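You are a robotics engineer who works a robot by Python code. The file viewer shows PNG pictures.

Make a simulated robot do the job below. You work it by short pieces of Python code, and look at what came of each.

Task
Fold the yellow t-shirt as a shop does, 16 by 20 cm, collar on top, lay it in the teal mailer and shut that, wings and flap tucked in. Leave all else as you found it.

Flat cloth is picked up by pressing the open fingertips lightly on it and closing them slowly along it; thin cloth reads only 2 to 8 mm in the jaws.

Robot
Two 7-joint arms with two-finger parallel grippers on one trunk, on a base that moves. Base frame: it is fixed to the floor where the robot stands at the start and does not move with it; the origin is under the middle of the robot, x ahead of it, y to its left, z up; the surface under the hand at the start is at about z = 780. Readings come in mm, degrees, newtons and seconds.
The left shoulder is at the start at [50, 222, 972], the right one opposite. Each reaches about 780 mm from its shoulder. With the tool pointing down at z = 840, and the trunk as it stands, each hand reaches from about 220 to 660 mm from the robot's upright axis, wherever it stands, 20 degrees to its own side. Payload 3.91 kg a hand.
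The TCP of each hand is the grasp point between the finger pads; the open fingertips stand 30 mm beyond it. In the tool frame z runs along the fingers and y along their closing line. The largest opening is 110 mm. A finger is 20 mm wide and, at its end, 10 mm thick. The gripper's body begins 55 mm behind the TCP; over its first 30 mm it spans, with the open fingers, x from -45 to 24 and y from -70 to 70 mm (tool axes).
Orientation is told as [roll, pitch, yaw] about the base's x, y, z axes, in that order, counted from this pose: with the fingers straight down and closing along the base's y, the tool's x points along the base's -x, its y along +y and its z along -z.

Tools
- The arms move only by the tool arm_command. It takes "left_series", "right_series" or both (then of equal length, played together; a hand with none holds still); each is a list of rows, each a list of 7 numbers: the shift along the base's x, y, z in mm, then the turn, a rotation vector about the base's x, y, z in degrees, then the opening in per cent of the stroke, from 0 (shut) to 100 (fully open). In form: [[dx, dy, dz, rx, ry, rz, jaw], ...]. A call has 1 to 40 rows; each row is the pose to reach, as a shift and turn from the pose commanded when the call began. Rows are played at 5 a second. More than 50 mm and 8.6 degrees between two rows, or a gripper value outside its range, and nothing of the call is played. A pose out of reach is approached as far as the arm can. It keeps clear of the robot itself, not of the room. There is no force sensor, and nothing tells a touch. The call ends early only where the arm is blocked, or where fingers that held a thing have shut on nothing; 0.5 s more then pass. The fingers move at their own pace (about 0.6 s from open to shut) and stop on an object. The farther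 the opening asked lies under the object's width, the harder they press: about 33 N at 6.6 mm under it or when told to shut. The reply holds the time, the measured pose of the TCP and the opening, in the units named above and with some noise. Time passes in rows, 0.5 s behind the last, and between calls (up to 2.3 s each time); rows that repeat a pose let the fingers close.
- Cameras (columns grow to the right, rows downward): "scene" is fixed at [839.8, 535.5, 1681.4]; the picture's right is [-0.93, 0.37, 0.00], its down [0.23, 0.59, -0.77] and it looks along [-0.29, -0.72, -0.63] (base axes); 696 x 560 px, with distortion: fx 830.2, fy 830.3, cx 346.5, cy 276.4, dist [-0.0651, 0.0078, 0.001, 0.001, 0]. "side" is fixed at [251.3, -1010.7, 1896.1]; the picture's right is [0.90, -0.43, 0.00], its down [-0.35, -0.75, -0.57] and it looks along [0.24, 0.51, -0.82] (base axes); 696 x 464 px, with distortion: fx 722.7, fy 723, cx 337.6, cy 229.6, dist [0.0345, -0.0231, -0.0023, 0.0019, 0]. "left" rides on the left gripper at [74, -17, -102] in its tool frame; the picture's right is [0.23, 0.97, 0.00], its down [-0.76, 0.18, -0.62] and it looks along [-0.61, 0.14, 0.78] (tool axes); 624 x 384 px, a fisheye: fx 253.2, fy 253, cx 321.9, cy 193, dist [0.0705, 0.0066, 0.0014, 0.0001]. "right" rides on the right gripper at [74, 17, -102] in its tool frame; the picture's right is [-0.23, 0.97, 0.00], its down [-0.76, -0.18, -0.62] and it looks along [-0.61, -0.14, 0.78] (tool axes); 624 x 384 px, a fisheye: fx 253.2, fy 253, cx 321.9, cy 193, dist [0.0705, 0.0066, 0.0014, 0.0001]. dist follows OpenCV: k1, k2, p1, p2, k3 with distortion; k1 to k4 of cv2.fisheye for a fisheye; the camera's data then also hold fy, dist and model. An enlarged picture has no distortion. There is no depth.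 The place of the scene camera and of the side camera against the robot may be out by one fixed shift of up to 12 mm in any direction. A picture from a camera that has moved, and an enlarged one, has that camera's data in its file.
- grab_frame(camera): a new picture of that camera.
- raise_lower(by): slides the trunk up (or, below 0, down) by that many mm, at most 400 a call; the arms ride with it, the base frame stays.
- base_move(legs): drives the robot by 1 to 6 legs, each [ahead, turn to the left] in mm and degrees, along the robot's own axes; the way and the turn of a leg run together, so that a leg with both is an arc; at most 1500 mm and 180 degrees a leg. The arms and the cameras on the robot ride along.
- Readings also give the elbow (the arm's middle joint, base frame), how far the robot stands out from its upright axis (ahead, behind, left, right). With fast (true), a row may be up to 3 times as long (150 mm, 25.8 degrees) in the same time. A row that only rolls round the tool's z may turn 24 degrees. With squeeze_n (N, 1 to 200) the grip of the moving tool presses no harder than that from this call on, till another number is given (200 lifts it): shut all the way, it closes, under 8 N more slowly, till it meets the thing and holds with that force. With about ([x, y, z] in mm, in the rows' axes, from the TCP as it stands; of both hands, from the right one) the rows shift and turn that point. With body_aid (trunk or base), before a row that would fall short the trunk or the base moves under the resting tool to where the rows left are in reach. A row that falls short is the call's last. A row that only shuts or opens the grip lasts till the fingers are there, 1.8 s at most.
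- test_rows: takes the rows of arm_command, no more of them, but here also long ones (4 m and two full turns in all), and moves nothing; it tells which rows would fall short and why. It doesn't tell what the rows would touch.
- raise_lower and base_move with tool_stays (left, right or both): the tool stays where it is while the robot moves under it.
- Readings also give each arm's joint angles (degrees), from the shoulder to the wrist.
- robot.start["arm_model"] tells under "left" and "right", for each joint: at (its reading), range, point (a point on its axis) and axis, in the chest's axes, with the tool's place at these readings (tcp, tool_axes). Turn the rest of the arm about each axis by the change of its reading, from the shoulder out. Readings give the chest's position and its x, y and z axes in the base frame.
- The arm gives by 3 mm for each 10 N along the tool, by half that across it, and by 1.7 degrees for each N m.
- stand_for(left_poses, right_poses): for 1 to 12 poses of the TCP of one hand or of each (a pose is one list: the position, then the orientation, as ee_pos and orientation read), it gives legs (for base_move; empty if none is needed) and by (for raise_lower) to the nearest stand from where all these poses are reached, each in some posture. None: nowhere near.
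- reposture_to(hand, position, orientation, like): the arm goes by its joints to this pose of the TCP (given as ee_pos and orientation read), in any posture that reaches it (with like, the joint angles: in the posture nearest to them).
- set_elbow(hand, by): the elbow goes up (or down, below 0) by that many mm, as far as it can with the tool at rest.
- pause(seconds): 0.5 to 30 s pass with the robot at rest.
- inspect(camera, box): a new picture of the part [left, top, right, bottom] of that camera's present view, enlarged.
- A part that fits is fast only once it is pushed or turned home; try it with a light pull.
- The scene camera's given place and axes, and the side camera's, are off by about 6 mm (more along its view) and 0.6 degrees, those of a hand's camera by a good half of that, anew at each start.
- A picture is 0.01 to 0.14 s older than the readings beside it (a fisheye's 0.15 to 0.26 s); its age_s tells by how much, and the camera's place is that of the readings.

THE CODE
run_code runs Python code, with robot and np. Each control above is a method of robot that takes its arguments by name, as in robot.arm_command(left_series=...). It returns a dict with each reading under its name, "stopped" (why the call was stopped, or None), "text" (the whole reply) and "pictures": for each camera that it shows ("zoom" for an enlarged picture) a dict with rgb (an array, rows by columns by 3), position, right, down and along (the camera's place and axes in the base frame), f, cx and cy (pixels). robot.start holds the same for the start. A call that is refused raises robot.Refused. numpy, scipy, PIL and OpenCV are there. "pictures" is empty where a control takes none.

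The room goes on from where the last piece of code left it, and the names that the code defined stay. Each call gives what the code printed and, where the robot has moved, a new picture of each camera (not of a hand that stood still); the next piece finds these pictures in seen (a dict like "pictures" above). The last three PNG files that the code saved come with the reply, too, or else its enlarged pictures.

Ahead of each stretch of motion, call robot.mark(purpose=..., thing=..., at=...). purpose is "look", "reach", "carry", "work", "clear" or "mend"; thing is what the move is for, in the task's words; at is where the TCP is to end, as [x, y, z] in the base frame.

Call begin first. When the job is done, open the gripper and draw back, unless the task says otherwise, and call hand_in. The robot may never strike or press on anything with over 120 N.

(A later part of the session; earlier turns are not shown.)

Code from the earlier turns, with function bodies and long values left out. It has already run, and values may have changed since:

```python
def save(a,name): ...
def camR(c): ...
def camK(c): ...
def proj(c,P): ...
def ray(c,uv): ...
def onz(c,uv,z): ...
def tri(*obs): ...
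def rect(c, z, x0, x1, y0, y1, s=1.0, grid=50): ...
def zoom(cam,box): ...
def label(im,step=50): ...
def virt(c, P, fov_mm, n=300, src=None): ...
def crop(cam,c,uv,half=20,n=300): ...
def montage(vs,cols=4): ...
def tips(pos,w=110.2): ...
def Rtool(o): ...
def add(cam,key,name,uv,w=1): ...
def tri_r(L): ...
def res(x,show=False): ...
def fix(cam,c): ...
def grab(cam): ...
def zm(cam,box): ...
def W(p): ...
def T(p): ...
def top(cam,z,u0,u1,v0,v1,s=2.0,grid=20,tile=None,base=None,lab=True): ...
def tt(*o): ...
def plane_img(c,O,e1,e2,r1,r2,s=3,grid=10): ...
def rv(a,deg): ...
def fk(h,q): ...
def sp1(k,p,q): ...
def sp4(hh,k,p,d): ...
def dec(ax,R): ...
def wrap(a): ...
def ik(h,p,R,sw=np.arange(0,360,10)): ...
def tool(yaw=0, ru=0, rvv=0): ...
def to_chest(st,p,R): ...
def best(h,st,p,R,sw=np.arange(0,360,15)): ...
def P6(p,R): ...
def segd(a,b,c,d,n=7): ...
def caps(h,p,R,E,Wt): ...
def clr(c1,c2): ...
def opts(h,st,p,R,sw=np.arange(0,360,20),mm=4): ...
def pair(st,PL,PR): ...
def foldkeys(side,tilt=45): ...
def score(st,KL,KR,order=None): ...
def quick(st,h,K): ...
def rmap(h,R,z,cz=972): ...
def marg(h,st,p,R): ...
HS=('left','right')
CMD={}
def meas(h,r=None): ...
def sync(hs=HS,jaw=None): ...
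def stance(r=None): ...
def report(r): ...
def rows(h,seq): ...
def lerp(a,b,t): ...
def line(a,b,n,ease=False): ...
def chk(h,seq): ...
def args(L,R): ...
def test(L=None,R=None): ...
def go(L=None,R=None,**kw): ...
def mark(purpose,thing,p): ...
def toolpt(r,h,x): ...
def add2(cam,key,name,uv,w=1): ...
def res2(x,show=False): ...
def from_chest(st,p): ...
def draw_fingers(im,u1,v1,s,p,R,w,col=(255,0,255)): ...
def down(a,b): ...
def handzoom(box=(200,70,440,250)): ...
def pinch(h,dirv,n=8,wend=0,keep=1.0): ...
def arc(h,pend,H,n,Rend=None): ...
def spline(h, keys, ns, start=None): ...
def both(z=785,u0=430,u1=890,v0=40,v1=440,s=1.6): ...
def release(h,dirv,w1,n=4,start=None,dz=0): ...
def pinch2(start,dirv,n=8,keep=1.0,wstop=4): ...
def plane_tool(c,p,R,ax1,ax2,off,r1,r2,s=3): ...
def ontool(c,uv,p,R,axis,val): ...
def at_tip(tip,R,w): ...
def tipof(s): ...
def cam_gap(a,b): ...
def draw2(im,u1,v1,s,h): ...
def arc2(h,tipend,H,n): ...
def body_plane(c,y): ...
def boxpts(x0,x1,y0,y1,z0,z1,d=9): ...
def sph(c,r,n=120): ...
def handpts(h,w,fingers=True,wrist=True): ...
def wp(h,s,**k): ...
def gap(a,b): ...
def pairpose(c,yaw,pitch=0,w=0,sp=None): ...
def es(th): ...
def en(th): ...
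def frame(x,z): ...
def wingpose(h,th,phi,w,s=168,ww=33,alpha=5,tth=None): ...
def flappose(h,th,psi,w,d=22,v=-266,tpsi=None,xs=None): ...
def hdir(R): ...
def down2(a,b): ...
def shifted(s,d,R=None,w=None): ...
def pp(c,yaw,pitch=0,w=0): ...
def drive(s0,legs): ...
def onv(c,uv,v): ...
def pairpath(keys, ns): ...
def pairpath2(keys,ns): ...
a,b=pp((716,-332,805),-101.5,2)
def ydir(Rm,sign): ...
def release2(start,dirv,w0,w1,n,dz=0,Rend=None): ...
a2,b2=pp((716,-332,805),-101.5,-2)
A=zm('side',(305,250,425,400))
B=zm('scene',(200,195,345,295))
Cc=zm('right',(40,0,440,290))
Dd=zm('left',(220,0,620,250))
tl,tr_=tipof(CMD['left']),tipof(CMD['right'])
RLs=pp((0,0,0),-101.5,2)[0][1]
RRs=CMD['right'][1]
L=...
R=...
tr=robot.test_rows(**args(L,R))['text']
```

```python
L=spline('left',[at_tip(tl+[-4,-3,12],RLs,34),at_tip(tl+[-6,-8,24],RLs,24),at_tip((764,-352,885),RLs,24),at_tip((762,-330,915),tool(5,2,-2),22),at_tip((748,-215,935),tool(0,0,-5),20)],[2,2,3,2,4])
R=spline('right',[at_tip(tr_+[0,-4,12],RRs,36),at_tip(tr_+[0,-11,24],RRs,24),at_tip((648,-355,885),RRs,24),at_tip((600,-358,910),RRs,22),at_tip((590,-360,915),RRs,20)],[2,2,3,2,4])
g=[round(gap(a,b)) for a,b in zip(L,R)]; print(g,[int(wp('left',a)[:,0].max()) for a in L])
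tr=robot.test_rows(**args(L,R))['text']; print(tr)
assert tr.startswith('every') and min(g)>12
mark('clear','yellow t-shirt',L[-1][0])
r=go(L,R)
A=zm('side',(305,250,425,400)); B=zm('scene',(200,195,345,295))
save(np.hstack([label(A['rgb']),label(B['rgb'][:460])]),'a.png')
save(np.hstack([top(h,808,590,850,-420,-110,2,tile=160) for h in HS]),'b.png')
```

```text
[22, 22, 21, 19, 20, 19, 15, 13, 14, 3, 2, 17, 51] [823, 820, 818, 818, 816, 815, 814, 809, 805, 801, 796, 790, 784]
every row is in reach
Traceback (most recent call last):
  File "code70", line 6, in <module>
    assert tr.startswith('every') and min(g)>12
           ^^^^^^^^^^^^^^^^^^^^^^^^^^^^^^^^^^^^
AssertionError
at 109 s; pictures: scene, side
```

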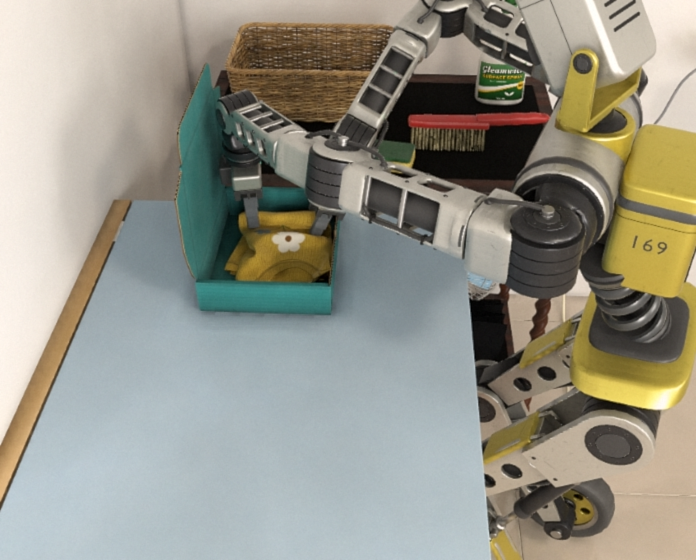

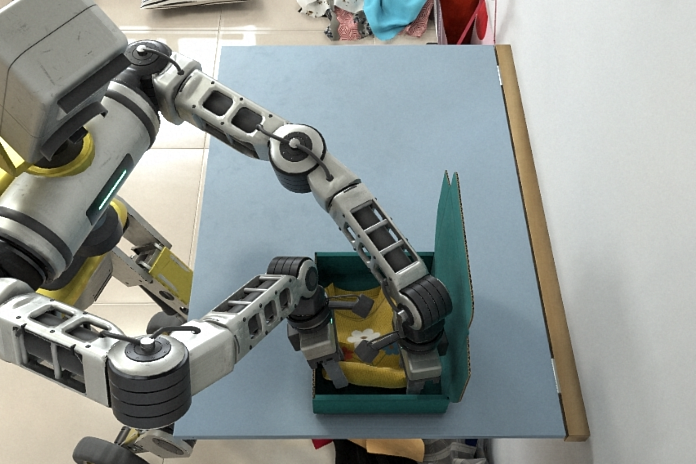

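```python
RR2=rv([0,0,1],20)@RRs
L=spline('left',[at_tip(tl+[-4,-3,12],RLs,34),at_tip(tl+[-6,-8,24],RLs,24),at_tip((765,-356,885),RLs,24),at_tip((764,-345,920),RLs,22),at_tip((750,-215,940),tool(0,0,-5),20)],[2,2,3,3,4])
R=spline('right',[at_tip(tr_+[0,-4,12],RRs,36),at_tip(tr_+[0,-11,24],RRs,24),at_tip((645,-353,883),RRs,24),at_tip((575,-350,900),RR2,22),at_tip((570,-350,902),RR2,20)],[2,2,3,3,4])
g=[round(gap(a,b)) for a,b in zip(L,R)]; print(g,[int(wp('left',a)[:,0].max()) for a in L])
tr=robot.test_rows(**args(L,R))['text']; print(tr)
assert tr.startswith('every') and min(g)>12
mark('clear','yellow t-shirt',L[-1][0])
r=go(L,R)
A=zm('side',(305,250,425,400)); B=zm('scene',(200,195,345,295))
save(np.hstack([label(A['rgb']),label(B['rgb'][:460])]),'a.png')
save(np.hstack([top(h,808,590,850,-420,-110,2,tile=160) for h in HS]),'b.png')
```

```text
[22, 22, 21, 19, 21, 23, 21, 30, 52, 68, 57, 41, 35, 54] [823, 820, 818, 818, 817, 816, 815, 815, 815, 814, 808, 802, 795, 786]
every row is in reach
t 112.2 stopped None stance (np.float64(227.8), np.float64(-133.6), np.float64(-20.9), np.float64(1071.5))
  left [ 747.1 -215.2  970. ] z [ 0.09  0.   -1.  ] y [-0.01  1.    0.  ] w 20.9  cmd-err [-0.3 -0.2  0.1] [ 0.  -0.2  0.3] q [112, 23, -107, 81, -74, 84, -105]
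  right [ 558.8 -346.1  929.5] z [ 0.38 -0.14 -0.91] y [ 0.4  -0.87  0.3 ] w 20.9  cmd-err [ 0.3 -0.2  0.1] [ 0.2 -0.1 -0.2] q [122, 29, -115, 128, -98, 69, 50]
  >> ["left joints allow a turn about the tool's z of: [60.0, -290.0]", "right joints allow a turn about the tool's z of: [120.0, -220.0]"]
at 112 s; pictures: scene, right, left, side, a.png, b.png
```

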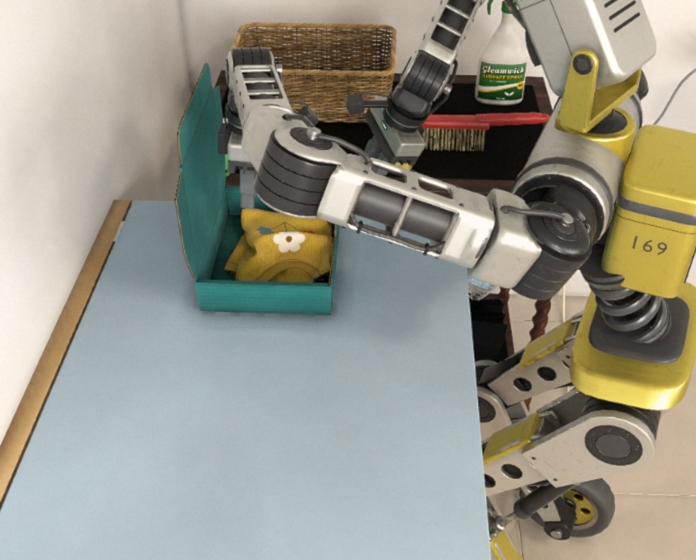

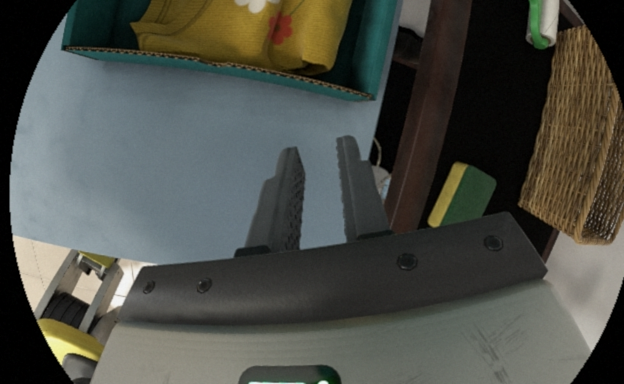

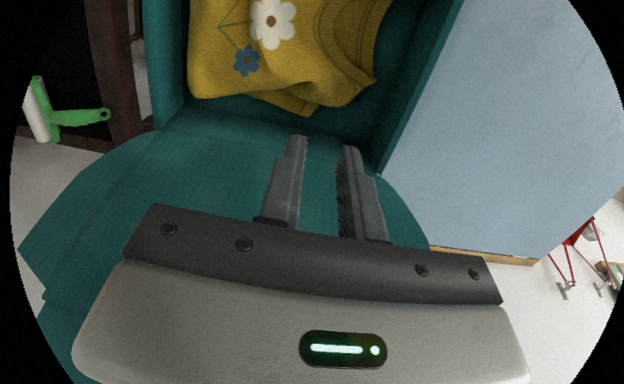

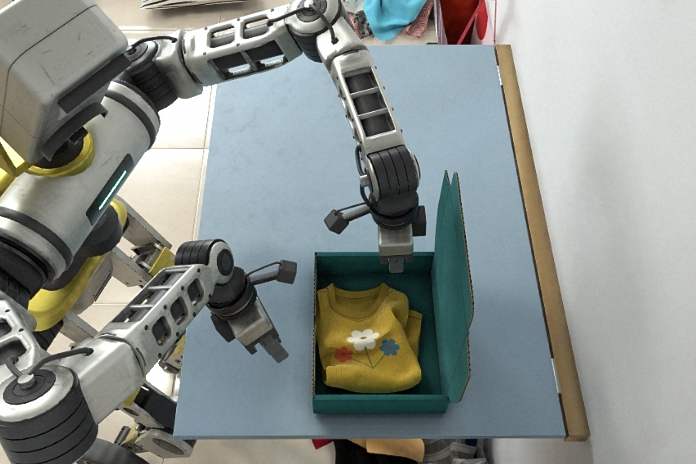

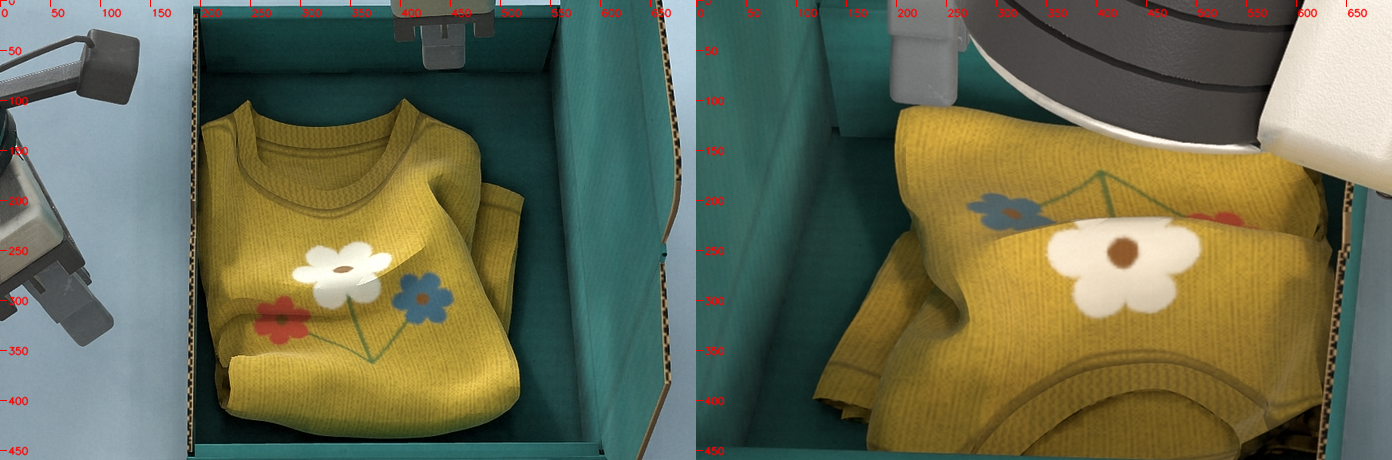

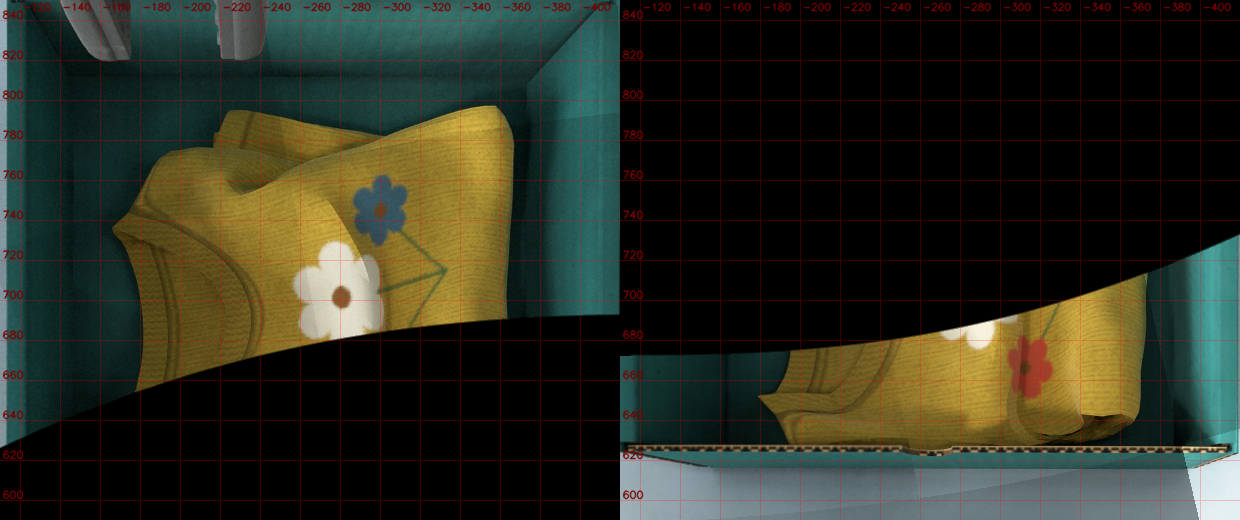

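```python
save(top('side',808,590,850,-420,-110,3.6,grid=20,tile=100),'a.png')
Dd=zm('left',(170,0,420,130)); save(label(Dd['rgb']),'b.png')
for n,o in {'white':((A,(343,270)),(B,(427,253))),'blue':((A,(423,298)),(B,(316,213))),'stem':((A,(373,361)),(B,(407,172))),'hem far':((A,(524,199)),(B,(118,399))),'fold far':((A,(519,385)),(B,(203,112))),'neck':((A,(322,216)),(B,(445,351))),'near shoulder':((A,(202,125)),(B,(625,400))),'dent':((A,(428,180)),(B,(268,330)))}.items(): print(n,tt(*o))
```

```text
white (array([ 702.9, -284.6,  814.7]), [0.2, 0.2])
blue (array([ 745.1, -302.4,  817.6]), [0.1, 0.1])
stem (array([ 717. , -336.2,  812.1]), [0.5, 0.5])
hem far (array([ 807.3, -228.4,  789.2]), [0.0, 0.0])
fold far (array([ 793.1, -354.3,  823.5]), [0.6, 0.6])
neck (array([ 692.7, -245.4,  801.7]), [0.4, 0.4])
near shoulder (array([ 625.7, -198.4,  820.9]), [0.3, 0.3])
dent (array([ 751.6, -232.1,  819.3]), [0.8, 0.8])
at 112 s; pictures: a.png, b.png
```

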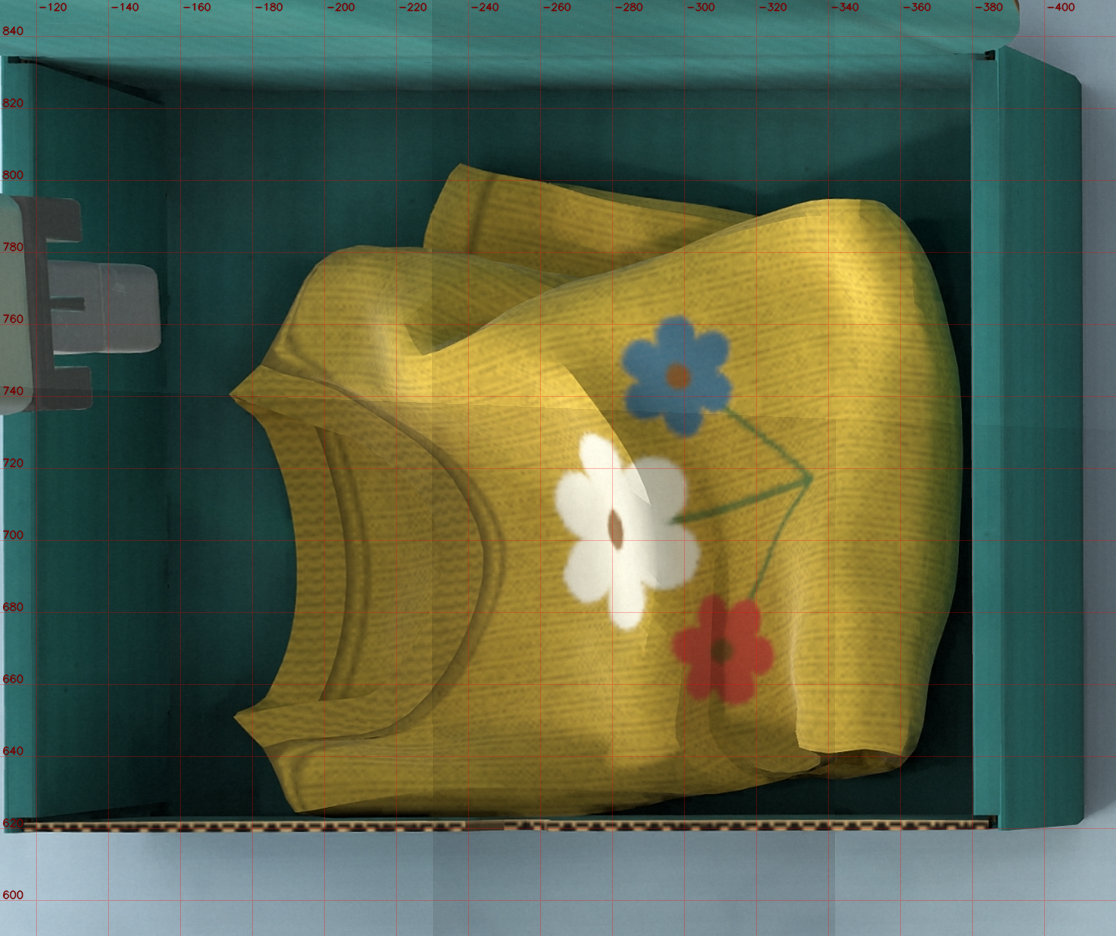

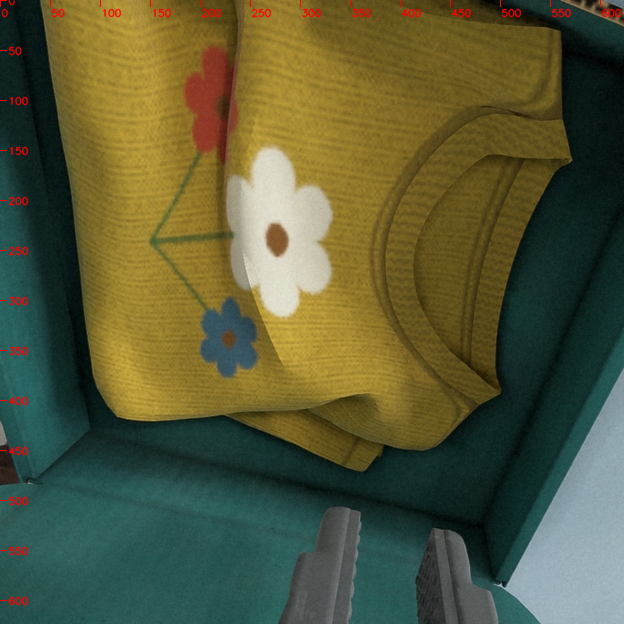

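```python
save(np.hstack([top(c_,z_,700,830,-270,-135,3,grid=10,tile=100) for c_,z_ in (('side',795),('left',795),('left',805))]),'a.png')
print('far tip',tt((A,(404,99)),(Dd,(499,394))),'junction',tt((A,(423,113)),(Dd,(470,412))),'corner',tt((A,(470,135)),(Dd,(432,448))))
```

```text
far tip (array([ 742.7, -160.6,  785.2]), [0.6, 0.6]) junction (array([ 752.8, -174.5,  793.5]), [0.8, 0.8]) corner (array([ 779. , -187.8,  790.8]), [0.3, 0.3])
at 112 s; pictures: a.png
```

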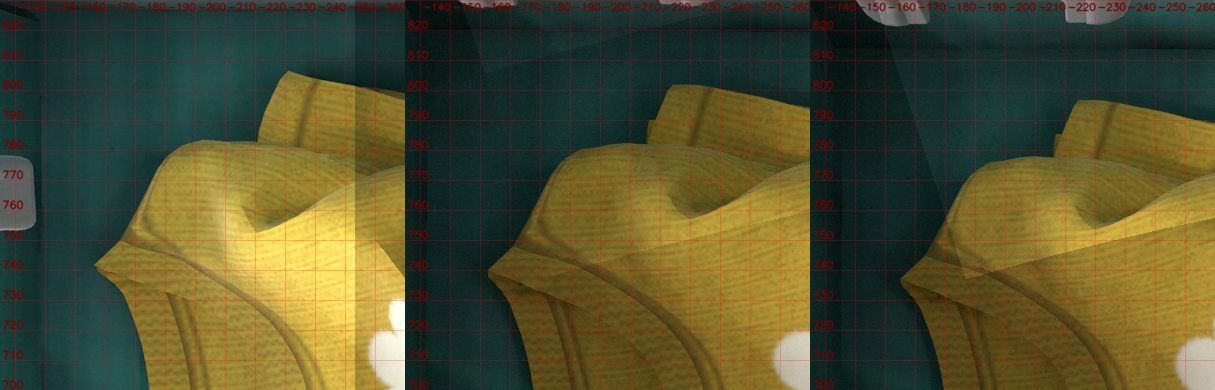

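```python
RS=tool(0,-3,-10)
pS=at_tip((765,-185.5,786.0),RS,41)
L=spline('left',[at_tip((760,-188,860),RS,41),at_tip((765,-185.5,800),RS,41),pS],[4,3,2])
L+=[L[-1]]+pinch2(pS,(0,-1,0),n=8,wstop=5)
t1=tipof(L[-1])
L+=spline('left',[at_tip(t1+[3,2,18],RS,0),at_tip(t1+[24,3,20],tool(-6,-3,-11),0)],[2,4],start=L[-1])
for s in (pS,L[-1]):
    P=wp('left',s); lo=P[P[:,2]<844]; print(lo.min(0).round(),lo.max(0).round(),P[:,0].max().round(),gap(s,CMD['right']))
tr=robot.test_rows(**args(L,None))['text']; print(tr)
assert tr.startswith('every')
mark('mend','yellow t-shirt',L[-1][0])
r=go(L,None)
save(top('side',808,590,850,-420,-110,3.0,grid=20,tile=120),'a.png'); save(zm('scene',(200,195,345,295))['rgb'],'b.png')
```

```text
[ 744. -220.  783.] [ 775. -147.  844.] 793.0 126.5617895521104
[ 769. -215.  804.] [ 800. -182.  844.] 817.0 127.52651616444312
every row is in reach
t 118.0 stopped None stance (np.float64(227.8), np.float64(-133.3), np.float64(-20.9), np.float64(1072.7))
  left [ 782.6 -198.3  835.3] z [ 0.19 -0.05 -0.98] y [ 0.11  0.99 -0.03] w 2.2  cmd-err [-0.6  0.6 -0.1] [-0.1 -0.1  0.1] q [99, 27, -114, 83, -90, 66, -109]
  right [ 558.8 -345.7  929.5] z [ 0.38 -0.14 -0.91] y [ 0.4  -0.87  0.3 ] w 20.9  cmd-err [0.3 0.1 0.1] [ 0.2 -0.1 -0.2] q [122, 29, -115, 128, -98, 69, 50]
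  >> ["left joints allow a turn about the tool's z of: [60.0, -280.0]"]
at 118 s; pictures: scene, left, side, a.png, b.png
```

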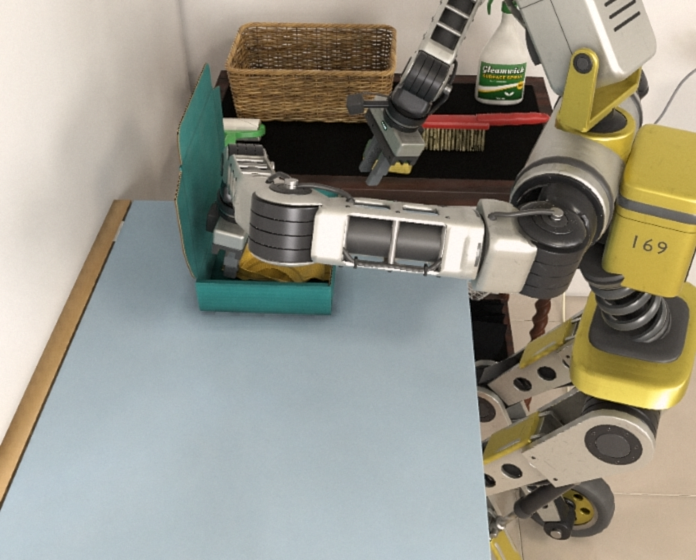

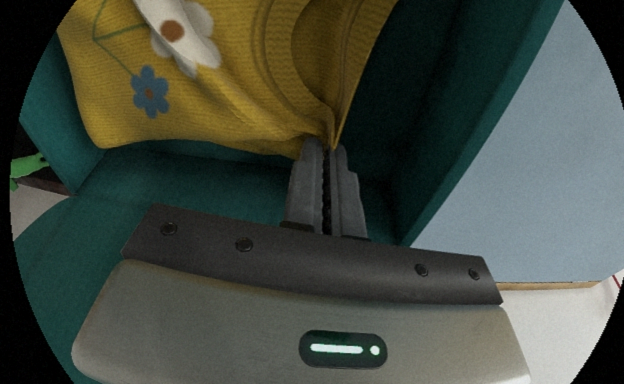

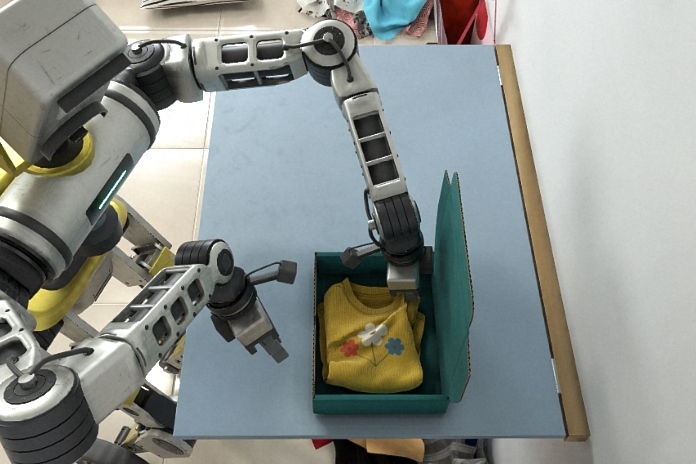

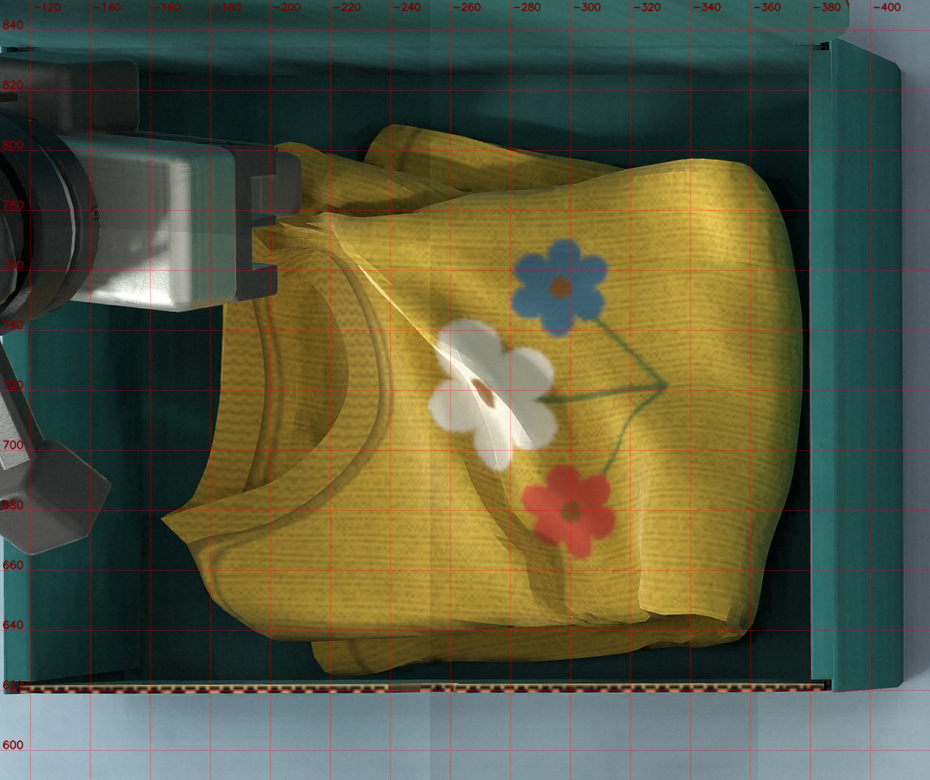

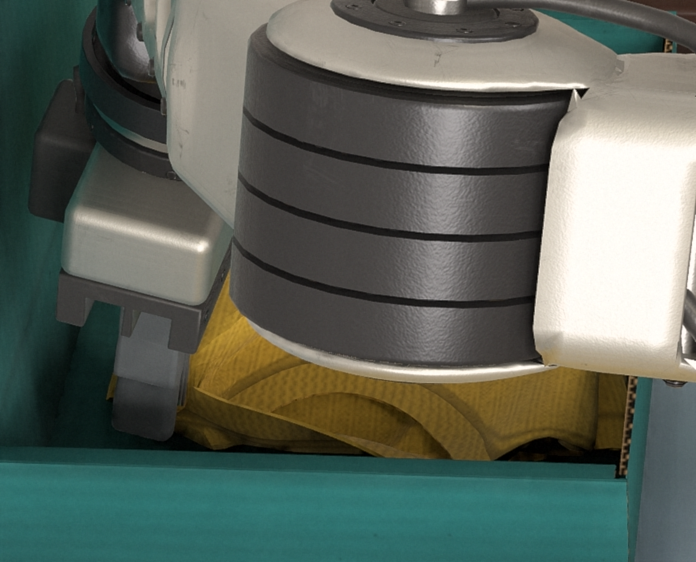

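```python
A=zm('side',(305,285,365,375)); A2=zm('side',(385,285,445,375)); Cc=zm('right',(110,0,350,110)); B=zm('scene',(295,235,345,290))
save(np.hstack([label(A['rgb']),label(A2['rgb'])]),'a.png'); save(np.hstack([label(Cc['rgb'][:562]),label(B['rgb'])]),'b.png')
save(np.hstack([top('right',790,590,720,-400,-140,2.4,grid=10,tile=120),top('side',790,590,720,-400,-140,2.4,grid=10,tile=120)]),'c.png')
```

```text
at 118 s; pictures: a.png, b.png, c.png
```

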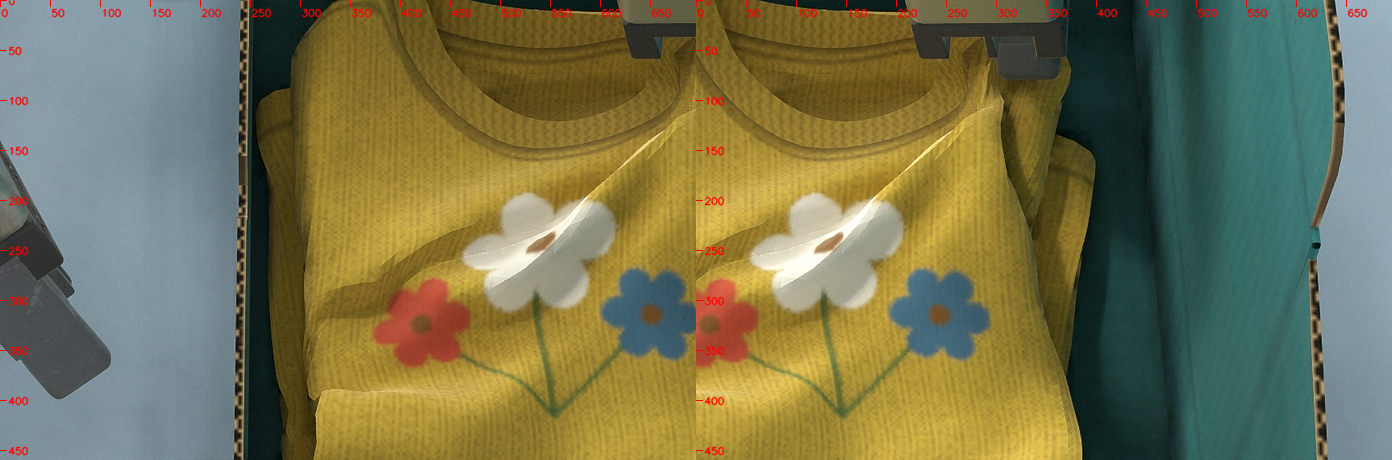

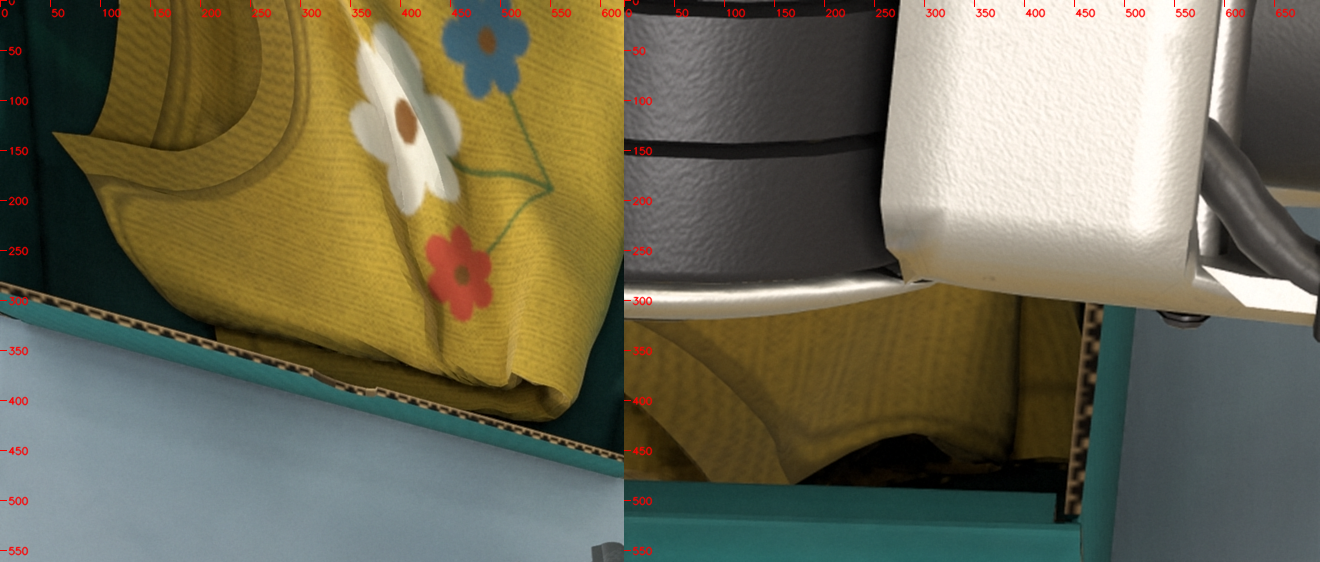

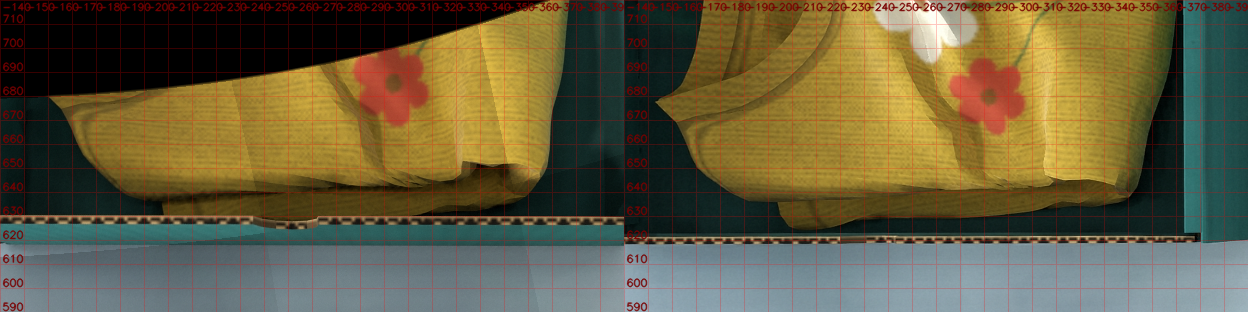

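```python
t1=tipof(CMD['left']); Rc=CMD['left'][1]
a=at_tip(t1+[-3,-1,-12],Rc,0)
L=line(CMD['left'],a,2)+release2(a,ydir(Rc,1),3,38,4)
t2=tipof(L[-1]); RP=tool(0,0,-23)
L+=spline('left',[at_tip(t2+[0,0,22],Rc,38),at_tip((797,-215,842),tool(-3,-1,-17),14),at_tip((809,-290,832),RP,0),at_tip((811,-298,790),RP,0),at_tip((807,-262,789.5),RP,0),at_tip((799,-232,789.5),RP,0),at_tip((797,-226,789.5),RP,0),at_tip((802,-224,800),RP,0),at_tip((796,-215,860),RP,0)],[2,3,3,3,3,3,1,2,3],start=L[-1])
print([int(wp('left',s)[:,0].max()) for s in L]); print([round(wp('left',s)[:,2].min(),1) for s in L]); print([round(gap(s,CMD['right'])) for s in L])
test(L,None)
```

```text
[815, 814, 814, 815, 815, 816, 816, 816, 814, 813, 813, 813, 815, 818, 819, 819, 820, 819, 818, 816, 813, 810, 808, 806, 808, 811, 810, 808, 805]
[np.float64(797.7), np.float64(791.7), np.float64(791.6), np.float64(791.4), np.float64(791.3), np.float64(791.1), np.float64(802.7), np.float64(813.1), np.float64(824.2), np.float64(834.5), np.float64(839.0), np.float64(837.5), np.float64(833.5), np.float64(828.1), np.float64(814.7), np.float64(795.8), np.float64(786.1), np.float64(785.8), np.float64(785.6), np.float64(785.6), np.float64(785.6), np.float64(785.6), np.float64(785.6), np.float64(785.6), np.float64(788.8), np.float64(796.1), np.float64(808.8), np.float64(829.5), np.float64(856.1)]
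[127, 127, 130, 133, 136, 139, 137, 136, 126, 113, 100, 84, 70, 64, 68, 74, 79, 79, 80, 82, 84, 85, 87, 88, 89, 89, 86, 81, 79]
left 29 max step [32.4  2.3]
every row is in reach
at 118 s; pictures: scene, side
```

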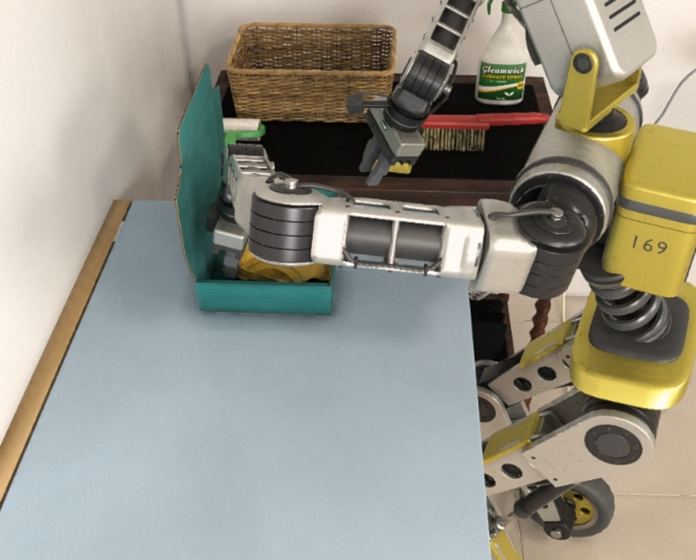

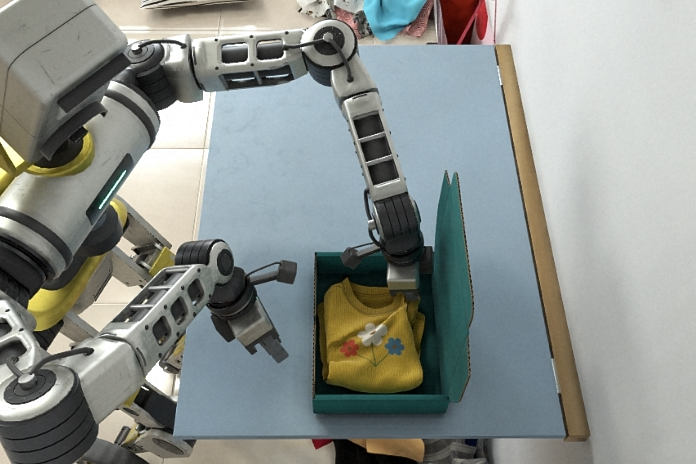

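```python
L=line(CMD['left'],a,2)+release2(a,ydir(Rc,1),3,38,4)
L+=spline('left',[at_tip(t2+[0,0,22],Rc,38),at_tip((797,-215,842),tool(-3,-1,-17),14),at_tip((810,-288,832),RP,0),at_tip((811,-294,790),RP,0),at_tip((807,-262,789.3),RP,0),at_tip((799,-236,789.3),RP,0),at_tip((798,-233,789.3),RP,0),at_tip((807,-233,800),RP,0),at_tip((800,-215,865),RP,0)],[2,3,3,3,3,3,1,2,3],start=L[-1])
print(max(int(wp('left',s)[:,0].max()) for s in L))
mark('mend','yellow t-shirt',at_tip((798,-233,789.3),RP,0)[0])
r=go(L,None)
save(top('side',800,590,850,-420,-110,3.0,grid=20,tile=120),'a.png'); save(top('left',800,590,850,-420,-110,3.0,grid=20,tile=200),'b.png')
```

```text
820
t 124.2 stopped None stance (np.float64(228.0), np.float64(-133.5), np.float64(-20.9), np.float64(1071.0))
  left [ 787.8 -214.8  892.8] z [ 0.39 -0.   -0.92] y [0. 1. 0.] w 0.0  cmd-err [-0.5  0.2  0.2] [ 0.  -0.1 -0. ] q [108, 23, -117, 88, -96, 69, -93]
  right [ 558.9 -345.8  929.4] z [ 0.38 -0.14 -0.91] y [ 0.4  -0.87  0.3 ] w 20.9  cmd-err [0.4 0.  0. ] [ 0.2 -0.1 -0.2] q [122, 29, -114, 128, -98, 69, 50]
  >> ["left joints allow a turn about the tool's z of: [80.0, -270.0]"]
at 124 s; pictures: scene, left, side, a.png, b.png
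```

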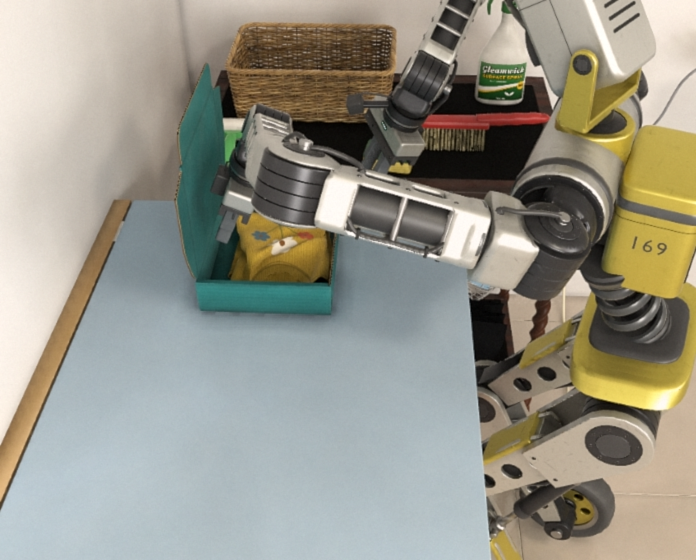

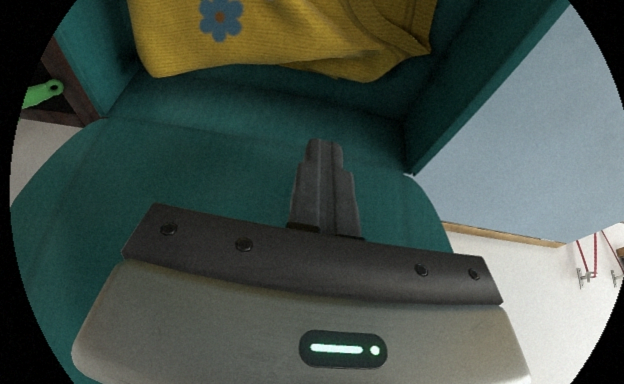

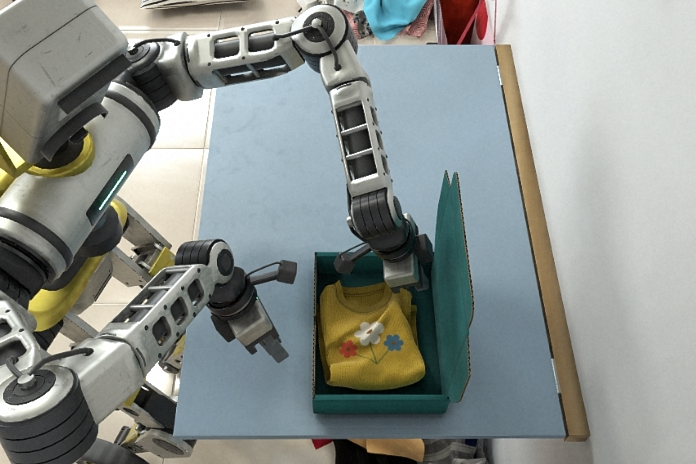

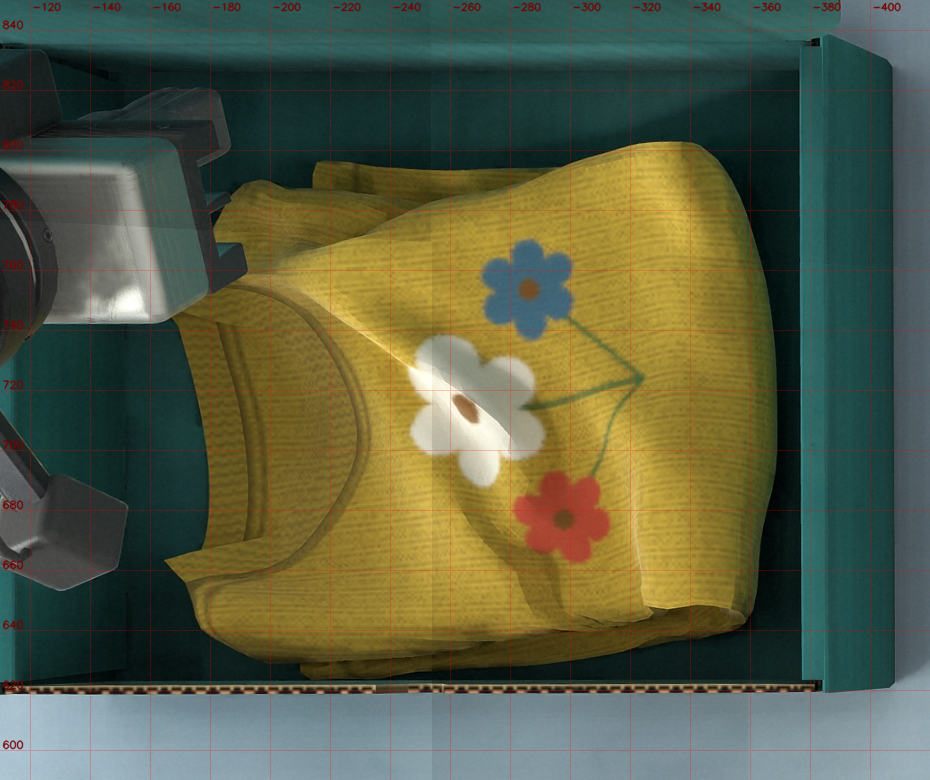

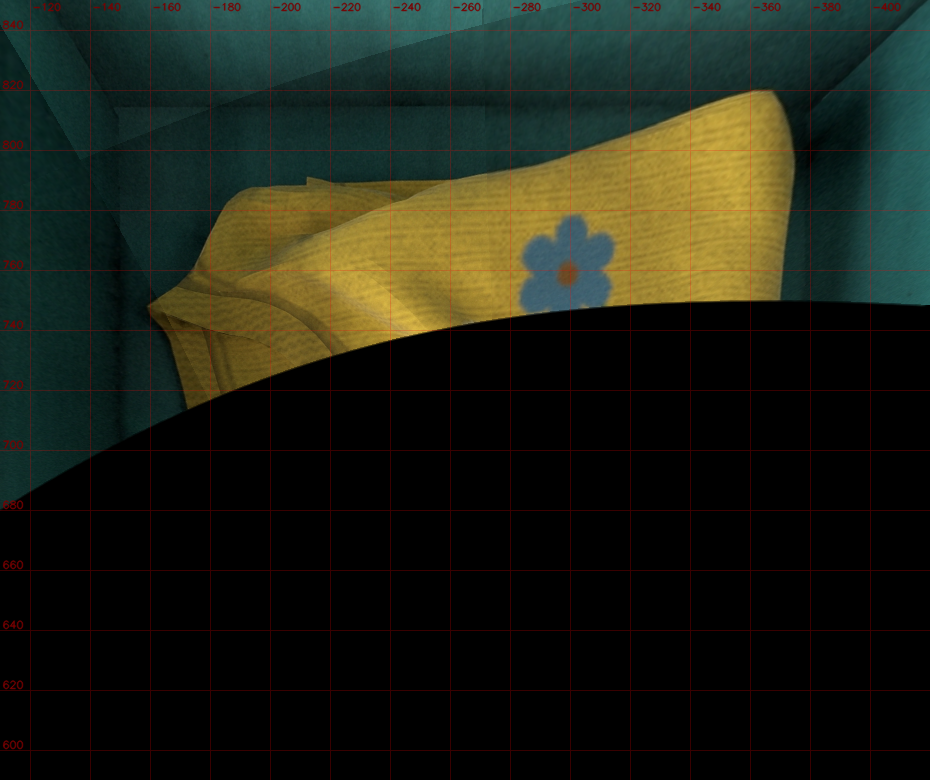

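```python
RWl=wingpose('left',90,0,30,tth=68)[1]
RN=tool(-90,0,0); wN=30
def near(pad,v,z): return at_tip((pad-wN/2,v,z),RN,wN)
L=spline('left',[at_tip((785,-150,930),tool(35,-2,-23),15),at_tip((778,-105,1040),RWl,30)],[5,7])
R=spline('right',[at_tip((600,-368,880),tool(-105,0,-6),wN),near(625.5,-372,850),near(625.5,-372,787)],[7,2,3])
R+=spline('right',[near(625.5,-300,786),near(630,-250,786),near(635,-212,786),near(635,-205,786),near(627,-205,795),near(625,-225,870)],[4,3,3,1,2,3],start=R[-1])
L+=[L[-1]]*(len(R)-len(L))
print([int(wp('left',s)[:,0].max()) for s in L[:13]]); print([round(gap(a,b)) for a,b in zip(L,R)])
test(L,R)
```

```text
[806, 804, 802, 801, 801, 802, 804, 804, 804, 804, 802, 801, 801]
[86, 77, 70, 65, 65, 70, 83, 104, 135, 162, 190, 216, 202, 190, 179, 168, 154, 140, 127, 116, 106, 99, 95, 96, 94, 88, 83, 83]
left 28 max step [20.1  7.9]
right 28 max step [35.8  8.1]
every row is in reach
at 124 s; pictures: scene, side
```

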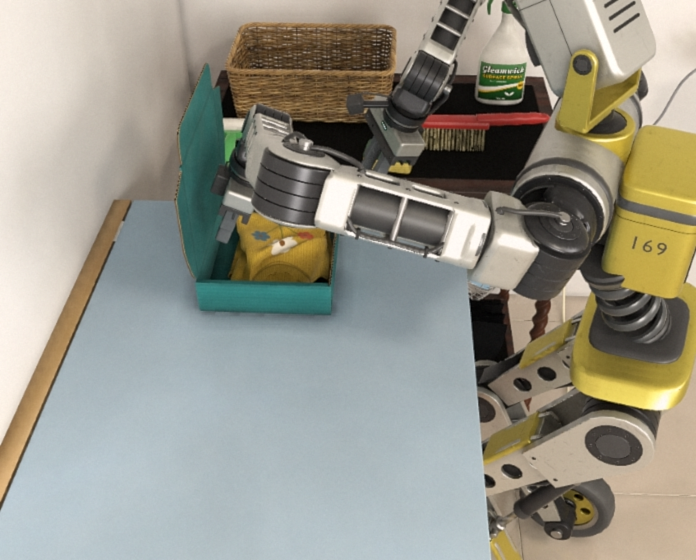

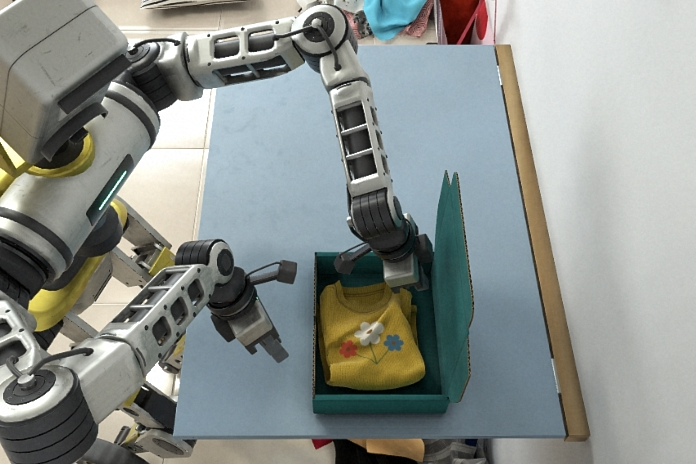

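```python
mark('mend','yellow t-shirt',near(635,-205,786)[0])
r=go(L,R)
save(top('side',800,590,850,-420,-110,3.0,grid=20,tile=120),'a.png'); save(zm('scene',(190,190,345,300))['rgb'],'b.png')
```

```text
t 130.2 stopped None stance (np.float64(227.9), np.float64(-133.4), np.float64(-20.9), np.float64(1071.7))
  left [ 766.3 -102.4 1067.9] z [ 0.38 -0.09 -0.92] y [-0.93 -0.   -0.38] w 31.0  cmd-err [-0.6  0.   0.2] [-0.1 -0.1  0.1] q [129, 46, -108, 100, -82, 84, -19]
  right [ 609.9 -225.2  900.4] z [-0.  0. -1.] y [ 1.  0. -0.] w 28.8  cmd-err [-0.1 -0.2  0.4] [0.2 0.1 0.1] q [107, 5, -105, 92, -73, 76, -28]
  >> ["left joints allow a turn about the tool's z of: [150.0, -190.0]", "right joints allow a turn about the tool's z of: [230.0, -140.0]"]
at 130 s; pictures: scene, right, left, side, a.png, b.png
```

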